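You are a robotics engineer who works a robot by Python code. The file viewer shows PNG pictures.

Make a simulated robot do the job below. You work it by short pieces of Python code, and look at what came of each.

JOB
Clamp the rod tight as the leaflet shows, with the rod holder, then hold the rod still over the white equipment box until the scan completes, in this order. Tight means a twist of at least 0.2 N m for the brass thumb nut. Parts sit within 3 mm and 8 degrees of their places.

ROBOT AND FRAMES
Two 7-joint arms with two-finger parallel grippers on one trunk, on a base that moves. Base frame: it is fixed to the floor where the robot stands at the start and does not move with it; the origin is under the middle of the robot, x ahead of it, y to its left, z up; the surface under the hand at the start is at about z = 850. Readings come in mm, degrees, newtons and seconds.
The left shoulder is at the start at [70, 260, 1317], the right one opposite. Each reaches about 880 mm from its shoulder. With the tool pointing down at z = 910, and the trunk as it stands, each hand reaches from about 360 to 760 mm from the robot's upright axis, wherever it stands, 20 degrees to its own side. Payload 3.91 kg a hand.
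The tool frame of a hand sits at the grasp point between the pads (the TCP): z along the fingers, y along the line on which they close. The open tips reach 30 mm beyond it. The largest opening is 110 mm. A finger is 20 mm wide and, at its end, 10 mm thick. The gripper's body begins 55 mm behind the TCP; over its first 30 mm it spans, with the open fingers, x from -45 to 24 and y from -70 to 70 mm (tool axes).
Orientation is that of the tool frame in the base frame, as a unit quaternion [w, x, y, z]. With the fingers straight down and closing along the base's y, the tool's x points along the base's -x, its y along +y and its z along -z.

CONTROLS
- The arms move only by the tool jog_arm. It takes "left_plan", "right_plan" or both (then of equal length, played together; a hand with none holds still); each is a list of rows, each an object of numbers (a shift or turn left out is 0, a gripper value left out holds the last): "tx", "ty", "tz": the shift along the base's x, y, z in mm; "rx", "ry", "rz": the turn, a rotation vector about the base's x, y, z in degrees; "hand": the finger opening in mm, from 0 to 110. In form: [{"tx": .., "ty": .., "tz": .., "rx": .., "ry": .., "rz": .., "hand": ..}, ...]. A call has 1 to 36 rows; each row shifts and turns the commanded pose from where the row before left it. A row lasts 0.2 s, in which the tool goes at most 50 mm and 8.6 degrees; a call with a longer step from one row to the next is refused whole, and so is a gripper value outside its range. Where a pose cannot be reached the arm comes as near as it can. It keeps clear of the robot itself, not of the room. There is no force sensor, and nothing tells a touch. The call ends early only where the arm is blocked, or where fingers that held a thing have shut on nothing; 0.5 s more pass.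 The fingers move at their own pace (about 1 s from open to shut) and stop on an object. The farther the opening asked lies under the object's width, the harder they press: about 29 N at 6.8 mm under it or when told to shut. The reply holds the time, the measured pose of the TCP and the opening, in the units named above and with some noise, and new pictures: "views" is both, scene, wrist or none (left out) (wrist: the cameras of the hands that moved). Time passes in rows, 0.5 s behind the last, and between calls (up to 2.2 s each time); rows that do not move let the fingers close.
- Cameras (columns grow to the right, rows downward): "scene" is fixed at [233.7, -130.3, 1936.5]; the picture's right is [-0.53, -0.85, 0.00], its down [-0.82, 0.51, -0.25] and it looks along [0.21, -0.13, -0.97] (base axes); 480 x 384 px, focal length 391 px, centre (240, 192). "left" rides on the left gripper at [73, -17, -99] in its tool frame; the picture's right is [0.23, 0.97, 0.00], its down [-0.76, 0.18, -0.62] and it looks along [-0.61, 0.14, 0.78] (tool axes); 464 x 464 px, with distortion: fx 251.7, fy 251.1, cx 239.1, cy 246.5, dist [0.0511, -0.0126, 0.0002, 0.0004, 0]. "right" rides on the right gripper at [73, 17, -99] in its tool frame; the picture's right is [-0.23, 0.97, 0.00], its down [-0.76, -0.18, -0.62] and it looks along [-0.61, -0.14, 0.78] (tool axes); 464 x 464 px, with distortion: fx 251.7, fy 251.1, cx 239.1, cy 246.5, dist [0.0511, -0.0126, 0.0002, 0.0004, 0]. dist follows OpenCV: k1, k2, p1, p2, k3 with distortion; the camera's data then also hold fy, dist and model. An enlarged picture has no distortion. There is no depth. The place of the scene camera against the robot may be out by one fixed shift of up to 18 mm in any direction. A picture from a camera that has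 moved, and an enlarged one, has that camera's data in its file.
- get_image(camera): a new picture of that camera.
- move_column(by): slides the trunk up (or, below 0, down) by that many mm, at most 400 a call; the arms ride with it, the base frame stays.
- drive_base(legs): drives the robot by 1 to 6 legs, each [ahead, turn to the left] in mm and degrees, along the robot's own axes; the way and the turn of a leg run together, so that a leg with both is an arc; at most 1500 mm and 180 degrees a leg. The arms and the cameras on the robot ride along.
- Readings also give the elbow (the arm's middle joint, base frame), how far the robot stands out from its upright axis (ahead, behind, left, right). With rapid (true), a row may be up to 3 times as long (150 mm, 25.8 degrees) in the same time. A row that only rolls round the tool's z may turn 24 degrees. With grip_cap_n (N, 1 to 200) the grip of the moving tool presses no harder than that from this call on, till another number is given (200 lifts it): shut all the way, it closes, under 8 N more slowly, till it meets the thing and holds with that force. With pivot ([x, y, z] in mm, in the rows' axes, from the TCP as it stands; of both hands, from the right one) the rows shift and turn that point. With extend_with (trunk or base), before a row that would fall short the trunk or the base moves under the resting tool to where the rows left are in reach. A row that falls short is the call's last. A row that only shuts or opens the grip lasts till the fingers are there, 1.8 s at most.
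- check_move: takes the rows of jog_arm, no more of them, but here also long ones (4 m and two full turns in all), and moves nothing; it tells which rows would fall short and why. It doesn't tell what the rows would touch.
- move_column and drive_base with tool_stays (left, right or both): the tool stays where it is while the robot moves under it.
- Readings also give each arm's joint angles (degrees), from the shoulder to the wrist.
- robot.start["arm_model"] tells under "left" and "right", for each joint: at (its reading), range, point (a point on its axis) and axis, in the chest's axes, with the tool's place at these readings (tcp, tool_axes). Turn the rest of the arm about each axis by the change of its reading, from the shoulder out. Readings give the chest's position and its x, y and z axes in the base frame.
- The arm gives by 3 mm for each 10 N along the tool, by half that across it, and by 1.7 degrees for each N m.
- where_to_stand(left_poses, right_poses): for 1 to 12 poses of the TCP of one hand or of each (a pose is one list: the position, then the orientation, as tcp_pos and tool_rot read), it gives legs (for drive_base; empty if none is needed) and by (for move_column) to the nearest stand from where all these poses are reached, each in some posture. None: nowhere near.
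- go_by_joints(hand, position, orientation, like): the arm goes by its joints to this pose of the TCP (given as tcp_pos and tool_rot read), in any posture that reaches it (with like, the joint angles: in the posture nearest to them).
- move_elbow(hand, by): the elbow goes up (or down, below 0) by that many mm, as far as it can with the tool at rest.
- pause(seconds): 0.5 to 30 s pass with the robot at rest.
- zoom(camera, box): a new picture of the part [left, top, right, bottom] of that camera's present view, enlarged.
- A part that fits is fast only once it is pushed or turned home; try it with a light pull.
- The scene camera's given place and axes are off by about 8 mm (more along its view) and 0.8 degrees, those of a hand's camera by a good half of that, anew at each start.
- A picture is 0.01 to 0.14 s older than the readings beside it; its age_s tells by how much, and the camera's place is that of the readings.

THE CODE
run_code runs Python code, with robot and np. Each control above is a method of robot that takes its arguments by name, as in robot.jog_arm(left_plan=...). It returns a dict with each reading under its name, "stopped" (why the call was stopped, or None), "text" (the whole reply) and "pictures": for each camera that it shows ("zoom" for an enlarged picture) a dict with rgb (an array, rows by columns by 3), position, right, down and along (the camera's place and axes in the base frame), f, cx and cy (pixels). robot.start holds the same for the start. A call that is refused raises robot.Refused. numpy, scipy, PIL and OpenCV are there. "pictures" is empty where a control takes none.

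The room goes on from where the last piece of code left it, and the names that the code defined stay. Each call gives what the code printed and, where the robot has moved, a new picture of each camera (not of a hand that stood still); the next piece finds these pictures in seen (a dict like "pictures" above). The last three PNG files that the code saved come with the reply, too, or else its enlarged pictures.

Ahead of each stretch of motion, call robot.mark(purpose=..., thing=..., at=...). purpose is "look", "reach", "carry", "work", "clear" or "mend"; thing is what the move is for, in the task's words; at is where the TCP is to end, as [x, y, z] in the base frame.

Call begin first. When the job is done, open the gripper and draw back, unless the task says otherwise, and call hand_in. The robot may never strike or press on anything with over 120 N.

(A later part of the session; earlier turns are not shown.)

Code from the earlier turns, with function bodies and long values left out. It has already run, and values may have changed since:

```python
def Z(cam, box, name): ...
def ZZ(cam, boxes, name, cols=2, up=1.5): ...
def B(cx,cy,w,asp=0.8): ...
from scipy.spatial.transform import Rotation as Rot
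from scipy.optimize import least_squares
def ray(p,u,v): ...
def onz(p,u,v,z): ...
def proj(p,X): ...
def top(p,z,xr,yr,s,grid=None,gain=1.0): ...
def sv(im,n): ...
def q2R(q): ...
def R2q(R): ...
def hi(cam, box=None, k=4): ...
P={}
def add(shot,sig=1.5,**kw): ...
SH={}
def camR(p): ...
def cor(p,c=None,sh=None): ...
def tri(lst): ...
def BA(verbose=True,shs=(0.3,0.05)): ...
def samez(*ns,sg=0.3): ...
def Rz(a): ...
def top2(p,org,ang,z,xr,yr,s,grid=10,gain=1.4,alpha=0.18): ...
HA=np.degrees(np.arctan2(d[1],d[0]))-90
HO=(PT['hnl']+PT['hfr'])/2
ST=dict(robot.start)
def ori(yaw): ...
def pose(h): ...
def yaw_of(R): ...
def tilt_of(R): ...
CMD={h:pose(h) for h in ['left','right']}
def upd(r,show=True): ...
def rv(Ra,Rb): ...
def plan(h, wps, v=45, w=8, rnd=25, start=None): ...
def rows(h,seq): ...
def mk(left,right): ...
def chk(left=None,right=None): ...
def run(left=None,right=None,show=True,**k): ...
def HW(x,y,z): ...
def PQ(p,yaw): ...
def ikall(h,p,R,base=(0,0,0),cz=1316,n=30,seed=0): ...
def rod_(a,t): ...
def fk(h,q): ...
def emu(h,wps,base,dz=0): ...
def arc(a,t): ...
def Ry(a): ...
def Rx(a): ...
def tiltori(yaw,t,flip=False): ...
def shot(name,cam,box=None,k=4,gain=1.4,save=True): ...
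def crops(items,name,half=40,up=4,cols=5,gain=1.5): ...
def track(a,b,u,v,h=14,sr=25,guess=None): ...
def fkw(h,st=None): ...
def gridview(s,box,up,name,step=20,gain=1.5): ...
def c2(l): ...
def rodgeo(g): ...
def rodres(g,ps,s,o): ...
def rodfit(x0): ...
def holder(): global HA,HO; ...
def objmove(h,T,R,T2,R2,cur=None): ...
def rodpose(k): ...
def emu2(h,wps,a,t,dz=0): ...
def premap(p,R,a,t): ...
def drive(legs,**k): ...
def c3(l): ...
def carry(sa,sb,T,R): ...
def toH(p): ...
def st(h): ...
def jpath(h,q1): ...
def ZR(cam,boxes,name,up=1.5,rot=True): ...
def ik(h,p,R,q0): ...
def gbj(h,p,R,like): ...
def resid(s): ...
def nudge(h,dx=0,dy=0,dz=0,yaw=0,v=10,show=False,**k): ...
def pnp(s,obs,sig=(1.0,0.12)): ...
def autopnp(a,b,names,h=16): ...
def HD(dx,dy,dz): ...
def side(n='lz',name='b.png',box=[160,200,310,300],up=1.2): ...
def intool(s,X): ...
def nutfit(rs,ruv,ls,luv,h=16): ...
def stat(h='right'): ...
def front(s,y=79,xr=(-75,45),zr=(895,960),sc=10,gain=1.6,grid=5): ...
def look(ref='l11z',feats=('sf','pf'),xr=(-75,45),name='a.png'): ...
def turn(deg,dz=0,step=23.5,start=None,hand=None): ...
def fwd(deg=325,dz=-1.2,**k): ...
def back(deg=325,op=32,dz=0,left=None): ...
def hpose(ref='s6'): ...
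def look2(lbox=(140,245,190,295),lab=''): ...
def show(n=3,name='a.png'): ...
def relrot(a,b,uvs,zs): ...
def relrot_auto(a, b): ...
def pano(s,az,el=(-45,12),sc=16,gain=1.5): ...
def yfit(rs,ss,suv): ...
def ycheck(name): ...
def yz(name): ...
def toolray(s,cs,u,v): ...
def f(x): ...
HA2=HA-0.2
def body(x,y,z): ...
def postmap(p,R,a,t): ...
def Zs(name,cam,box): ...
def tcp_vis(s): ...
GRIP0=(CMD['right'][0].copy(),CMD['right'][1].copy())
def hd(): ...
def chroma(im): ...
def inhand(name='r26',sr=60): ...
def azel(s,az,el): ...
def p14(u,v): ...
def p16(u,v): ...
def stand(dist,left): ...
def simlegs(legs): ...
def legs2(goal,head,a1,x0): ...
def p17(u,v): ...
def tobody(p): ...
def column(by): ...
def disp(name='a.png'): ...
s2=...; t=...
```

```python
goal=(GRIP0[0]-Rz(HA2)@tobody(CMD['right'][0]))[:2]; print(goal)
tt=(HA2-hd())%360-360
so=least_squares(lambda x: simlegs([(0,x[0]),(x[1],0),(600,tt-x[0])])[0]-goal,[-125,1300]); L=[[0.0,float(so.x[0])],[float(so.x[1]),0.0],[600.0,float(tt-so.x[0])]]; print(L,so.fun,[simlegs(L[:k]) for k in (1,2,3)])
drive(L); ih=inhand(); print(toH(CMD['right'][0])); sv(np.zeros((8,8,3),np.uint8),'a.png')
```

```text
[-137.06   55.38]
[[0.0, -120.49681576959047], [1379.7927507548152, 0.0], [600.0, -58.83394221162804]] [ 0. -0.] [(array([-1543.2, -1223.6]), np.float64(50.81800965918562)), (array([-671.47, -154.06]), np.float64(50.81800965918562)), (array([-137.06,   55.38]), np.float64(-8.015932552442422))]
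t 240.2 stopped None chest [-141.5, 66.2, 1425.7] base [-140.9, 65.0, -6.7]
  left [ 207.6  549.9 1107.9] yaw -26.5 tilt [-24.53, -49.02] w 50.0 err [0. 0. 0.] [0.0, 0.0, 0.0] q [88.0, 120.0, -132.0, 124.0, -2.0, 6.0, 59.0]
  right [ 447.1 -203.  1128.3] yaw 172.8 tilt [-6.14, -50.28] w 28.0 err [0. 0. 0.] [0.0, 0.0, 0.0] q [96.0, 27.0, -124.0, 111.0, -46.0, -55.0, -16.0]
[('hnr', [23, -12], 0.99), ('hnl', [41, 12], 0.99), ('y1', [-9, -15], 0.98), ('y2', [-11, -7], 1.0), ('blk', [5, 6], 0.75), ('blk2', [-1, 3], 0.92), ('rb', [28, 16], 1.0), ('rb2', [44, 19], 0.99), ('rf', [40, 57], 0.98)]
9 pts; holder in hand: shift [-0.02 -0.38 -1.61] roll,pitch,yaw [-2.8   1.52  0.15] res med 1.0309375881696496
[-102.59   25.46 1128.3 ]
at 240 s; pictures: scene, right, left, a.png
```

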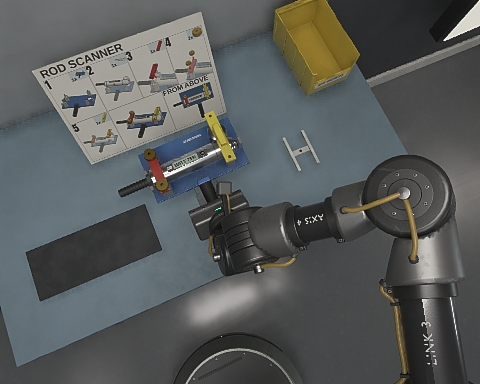

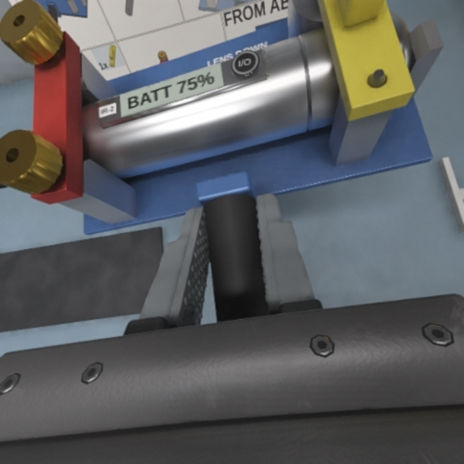

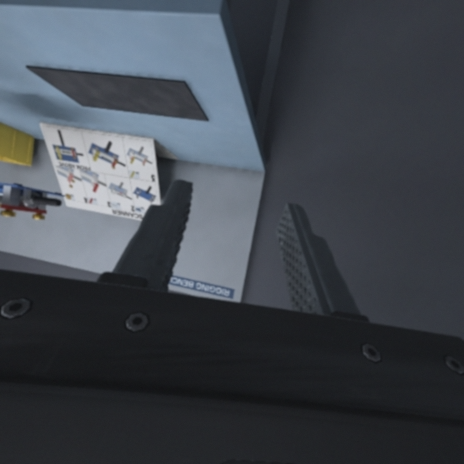

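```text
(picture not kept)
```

```python
c0=HW(-88,0,882.7); D=Rot.from_rotvec(np.radians(HD(*ih[3:]))).as_matrix()
PP=c0+D.T@(GRIP0[0]+[0,0,0.8]-c0-HD(*ih[:3])); RP_=D.T@GRIP0[1]; print(toH(PP))
s2=plan('right',[(PP+[0,0,60],RP_),(PP+[0,0,10],)],v=28)
c=chk(right=s2+[(PP-[0,0,3],RP_,None),(PP+HD(-50,0,70),RP_,None),(PP+HD(-90,0,150),RP_,None)])
if 'every row' in c['text']:
    run(right=s2,show=False); stat()
    shot('sy','scene',[140,130,290,255],5,save=False); SH['sy']=SH['s0']
    sv(top2(cor('sy'),HO,HA,870,(-80,80),(-130,130),4),'a.png')
```

```text
[-98.72   0.16 891.65]
every row is in reach
t 243.4 cmd [-98.72   0.16 901.65] read [-100.61   -0.01  900.8 ] cam [-101.34   -2.19  901.42] w 28.0 rot err [-0.02  0.15 -0.07] j7 -64.7
at 243 s; pictures: scene, right, a.png
```

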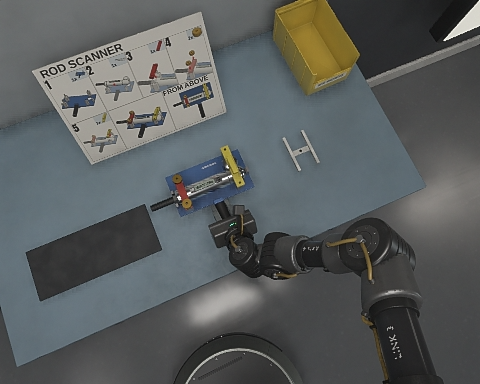

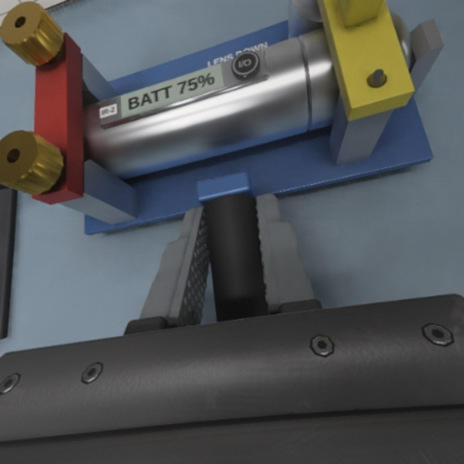

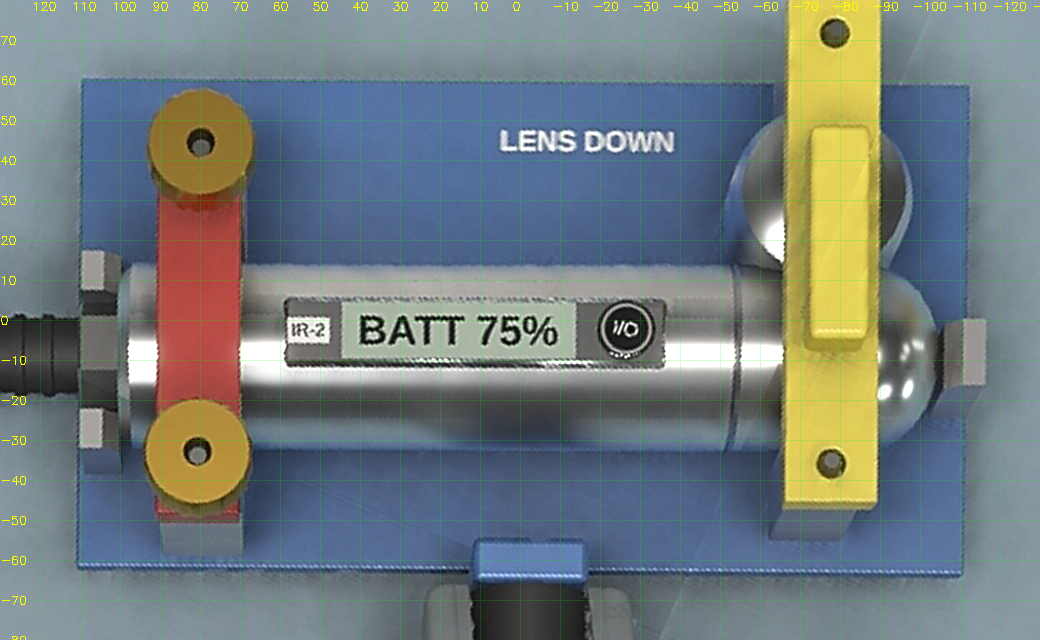

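```python
p,Rh=CMD['right']
run(right=[(p+HD(1.5,1,0)-[0,0,z],Rh,None) for z in (4,7.5,9.5,10.5)],show=False); stat(); hpose()
p,Rh=CMD['right']; robot.mark(purpose='clear',thing='rod holder',at=list(p+HD(-70,0,130)))
run(right=[(p,Rh,60)]+plan('right',[(p+HD(-12,0,40),None,70),(p+HD(-70,0,130),None,110)],v=35)); hpose()
shot('sz','scene',[0,0,440,330],3,save=False); sv(np.clip(P['sz']['rgb']*1.3,0,255).astype(np.uint8),'a.png')
shot('r28','right',[40,0,400,224],4)
```

```text
t 244.4 cmd [-97.22   1.16 891.15] read [-99.82   0.1  892.3 ] cam [-98.49   0.49 891.67] w 28.0 rot err [ 0.27 -0.1  -0.3 ] j7 -64.5
holder shift {'hnl': [1.78, 1.11], 'hfl': [2.2, -0.09], 'hnr': [-0.22, 0.84], 'hfr': [0.01, -0.35], 'pt': [-1.39, -2.29]}
t 247.4 stopped None chest [-142.7, 68.6, 1426.2] base [-141.0, 65.0, -6.7]
  left [ 206.8  551.3 1107.9] yaw -26.9 tilt [-24.82, -49.05] w 50.0 err [-0.8  1.4  0. ] [-0.03, -0.15, -0.26] q [88.0, 120.0, -132.0, 124.0, -2.0, 6.0, 59.0]
  right [ 376.9 -218.8 1020.6] yaw 168.4 tilt [-6.25, -51.17] w 109.8 err [-2.87 -0.52 -0.55] [-0.04, 0.02, 0.04] q [71.0, 39.0, -121.0, 112.0, 4.0, -68.0, -67.0]
holder shift {'hnl': [2.08, 0.88], 'hfl': [2.13, -0.14], 'hnr': [-0.19, 1.0], 'hfr': [-0.16, -0.14], 'pt': [-0.62, -2.16]}
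at 247 s; pictures: scene, right, a.png, r28.png
```

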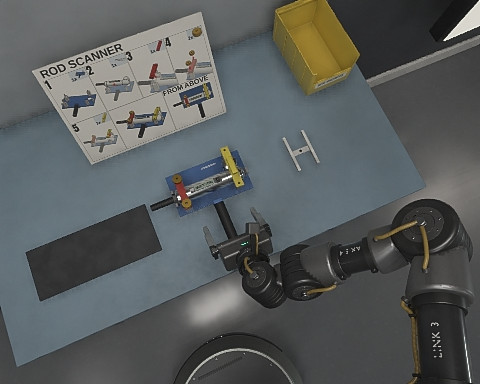

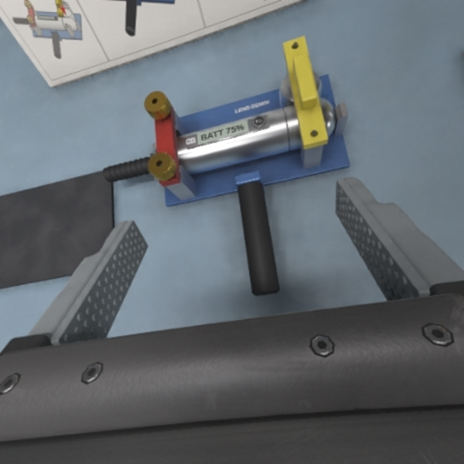

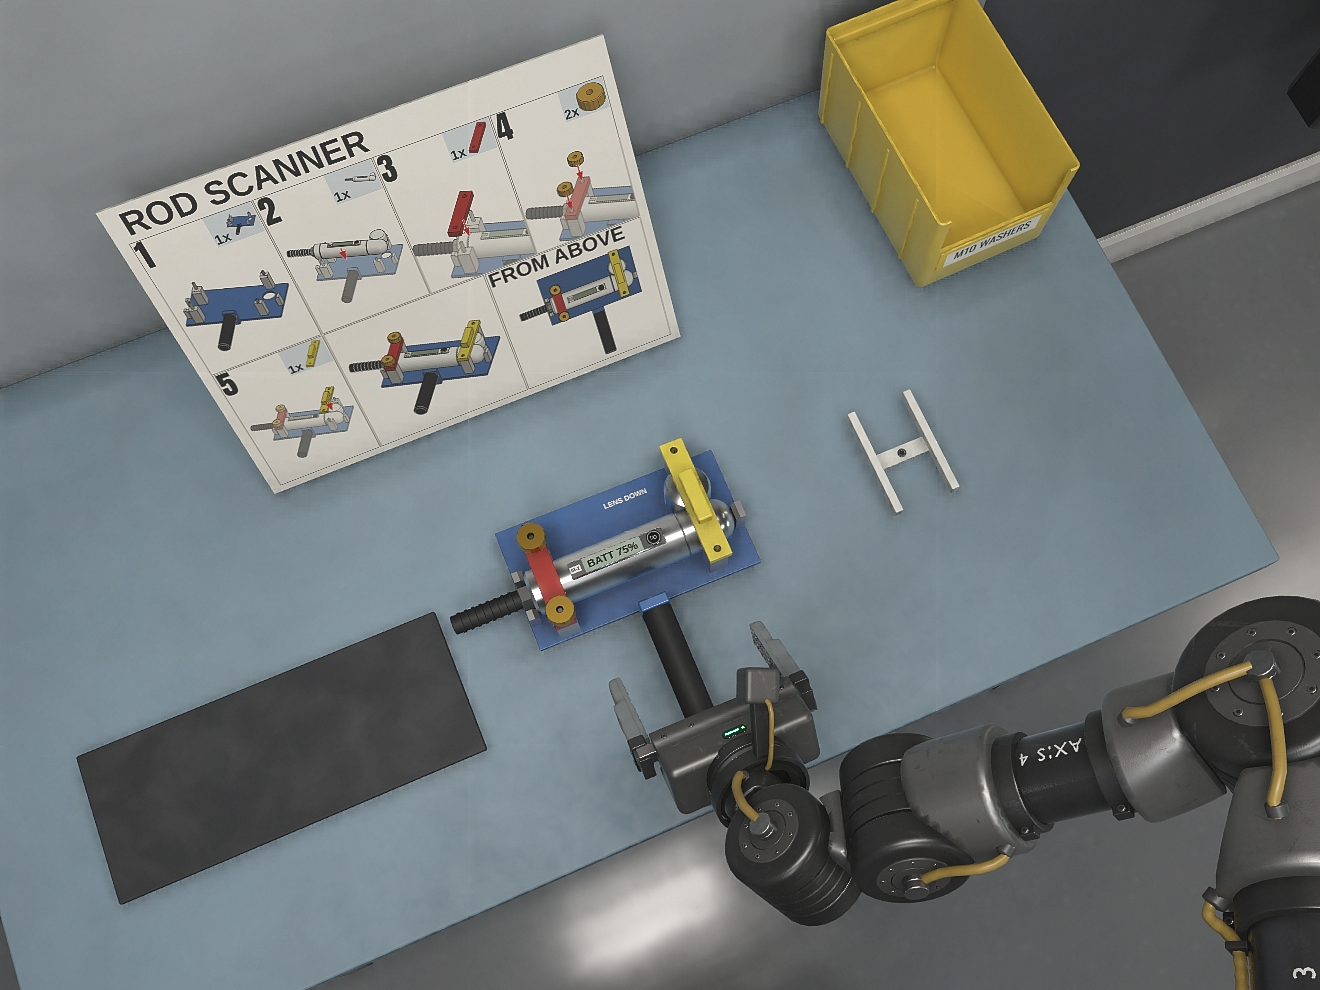

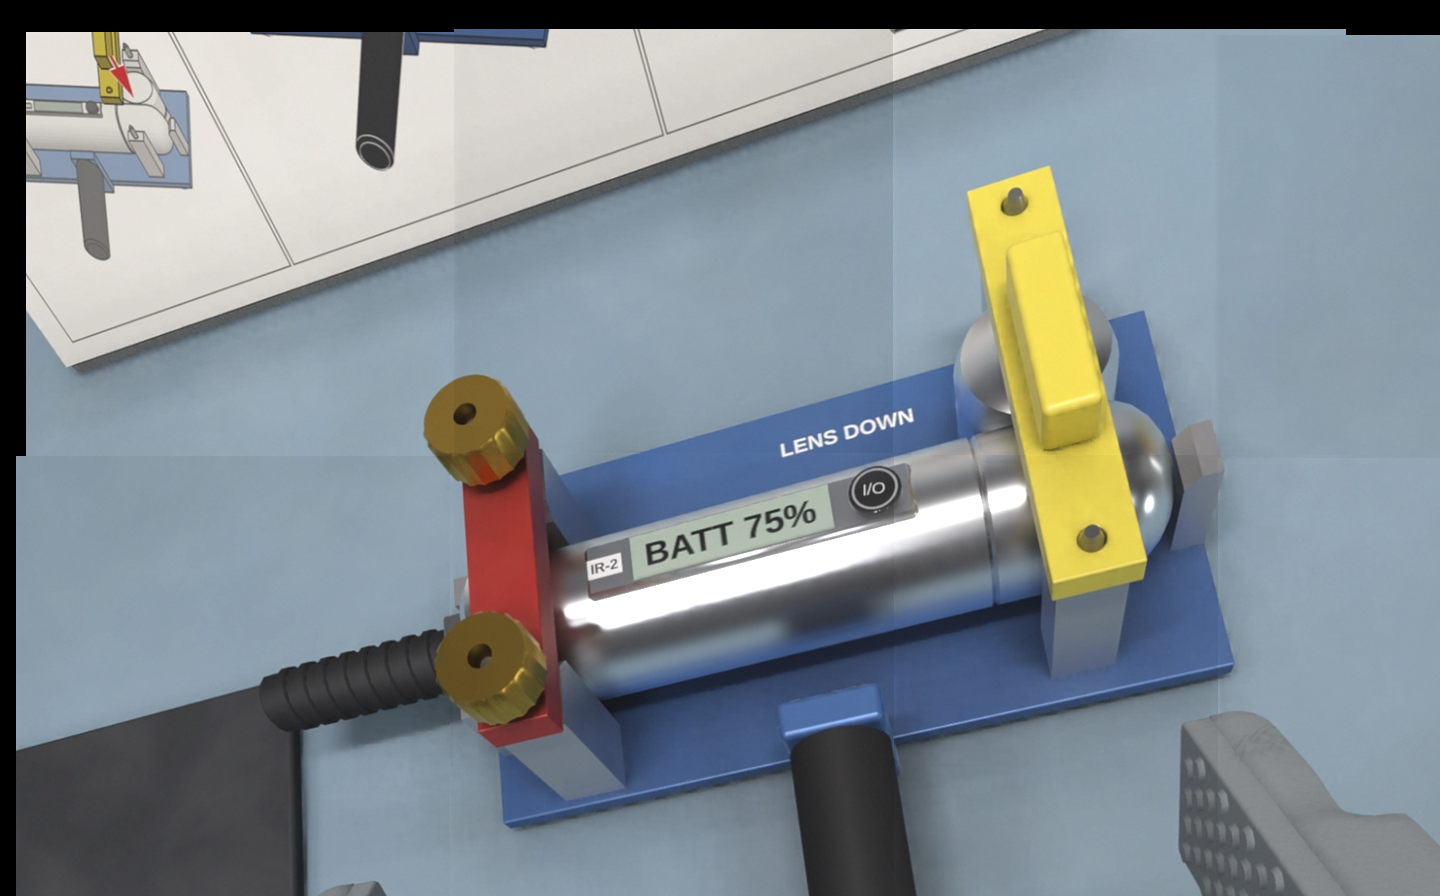

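```python
shot('r29','right',[130,80,207,190],6,save=False)
ims=[]
for s_,uvs in [('r23',[(340,757),(336,334)]),('r29',[proj(cor(P['r29']),onz(cor(P['r28']),*uv,930.5)) for uv in [(480,656),(464,413)]])]:
    q=cor(P[s_]); ims.append(np.hstack([top2(q,onz(q,*uv,930.5),HA,930.5,(-24,18),(-22,18),10,grid=None,gain=1.8) for uv in uvs]))
sv(np.vstack(ims),'a.png')
```

```text
at 247 s; pictures: a.png
```

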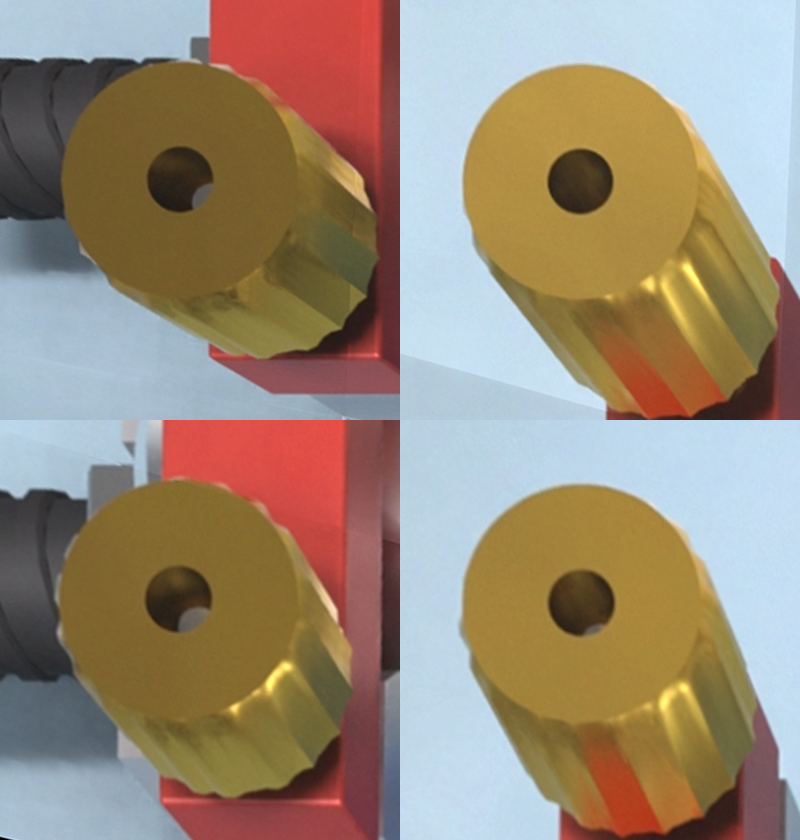

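Request:
hand_in()

```text
Handed in.
```

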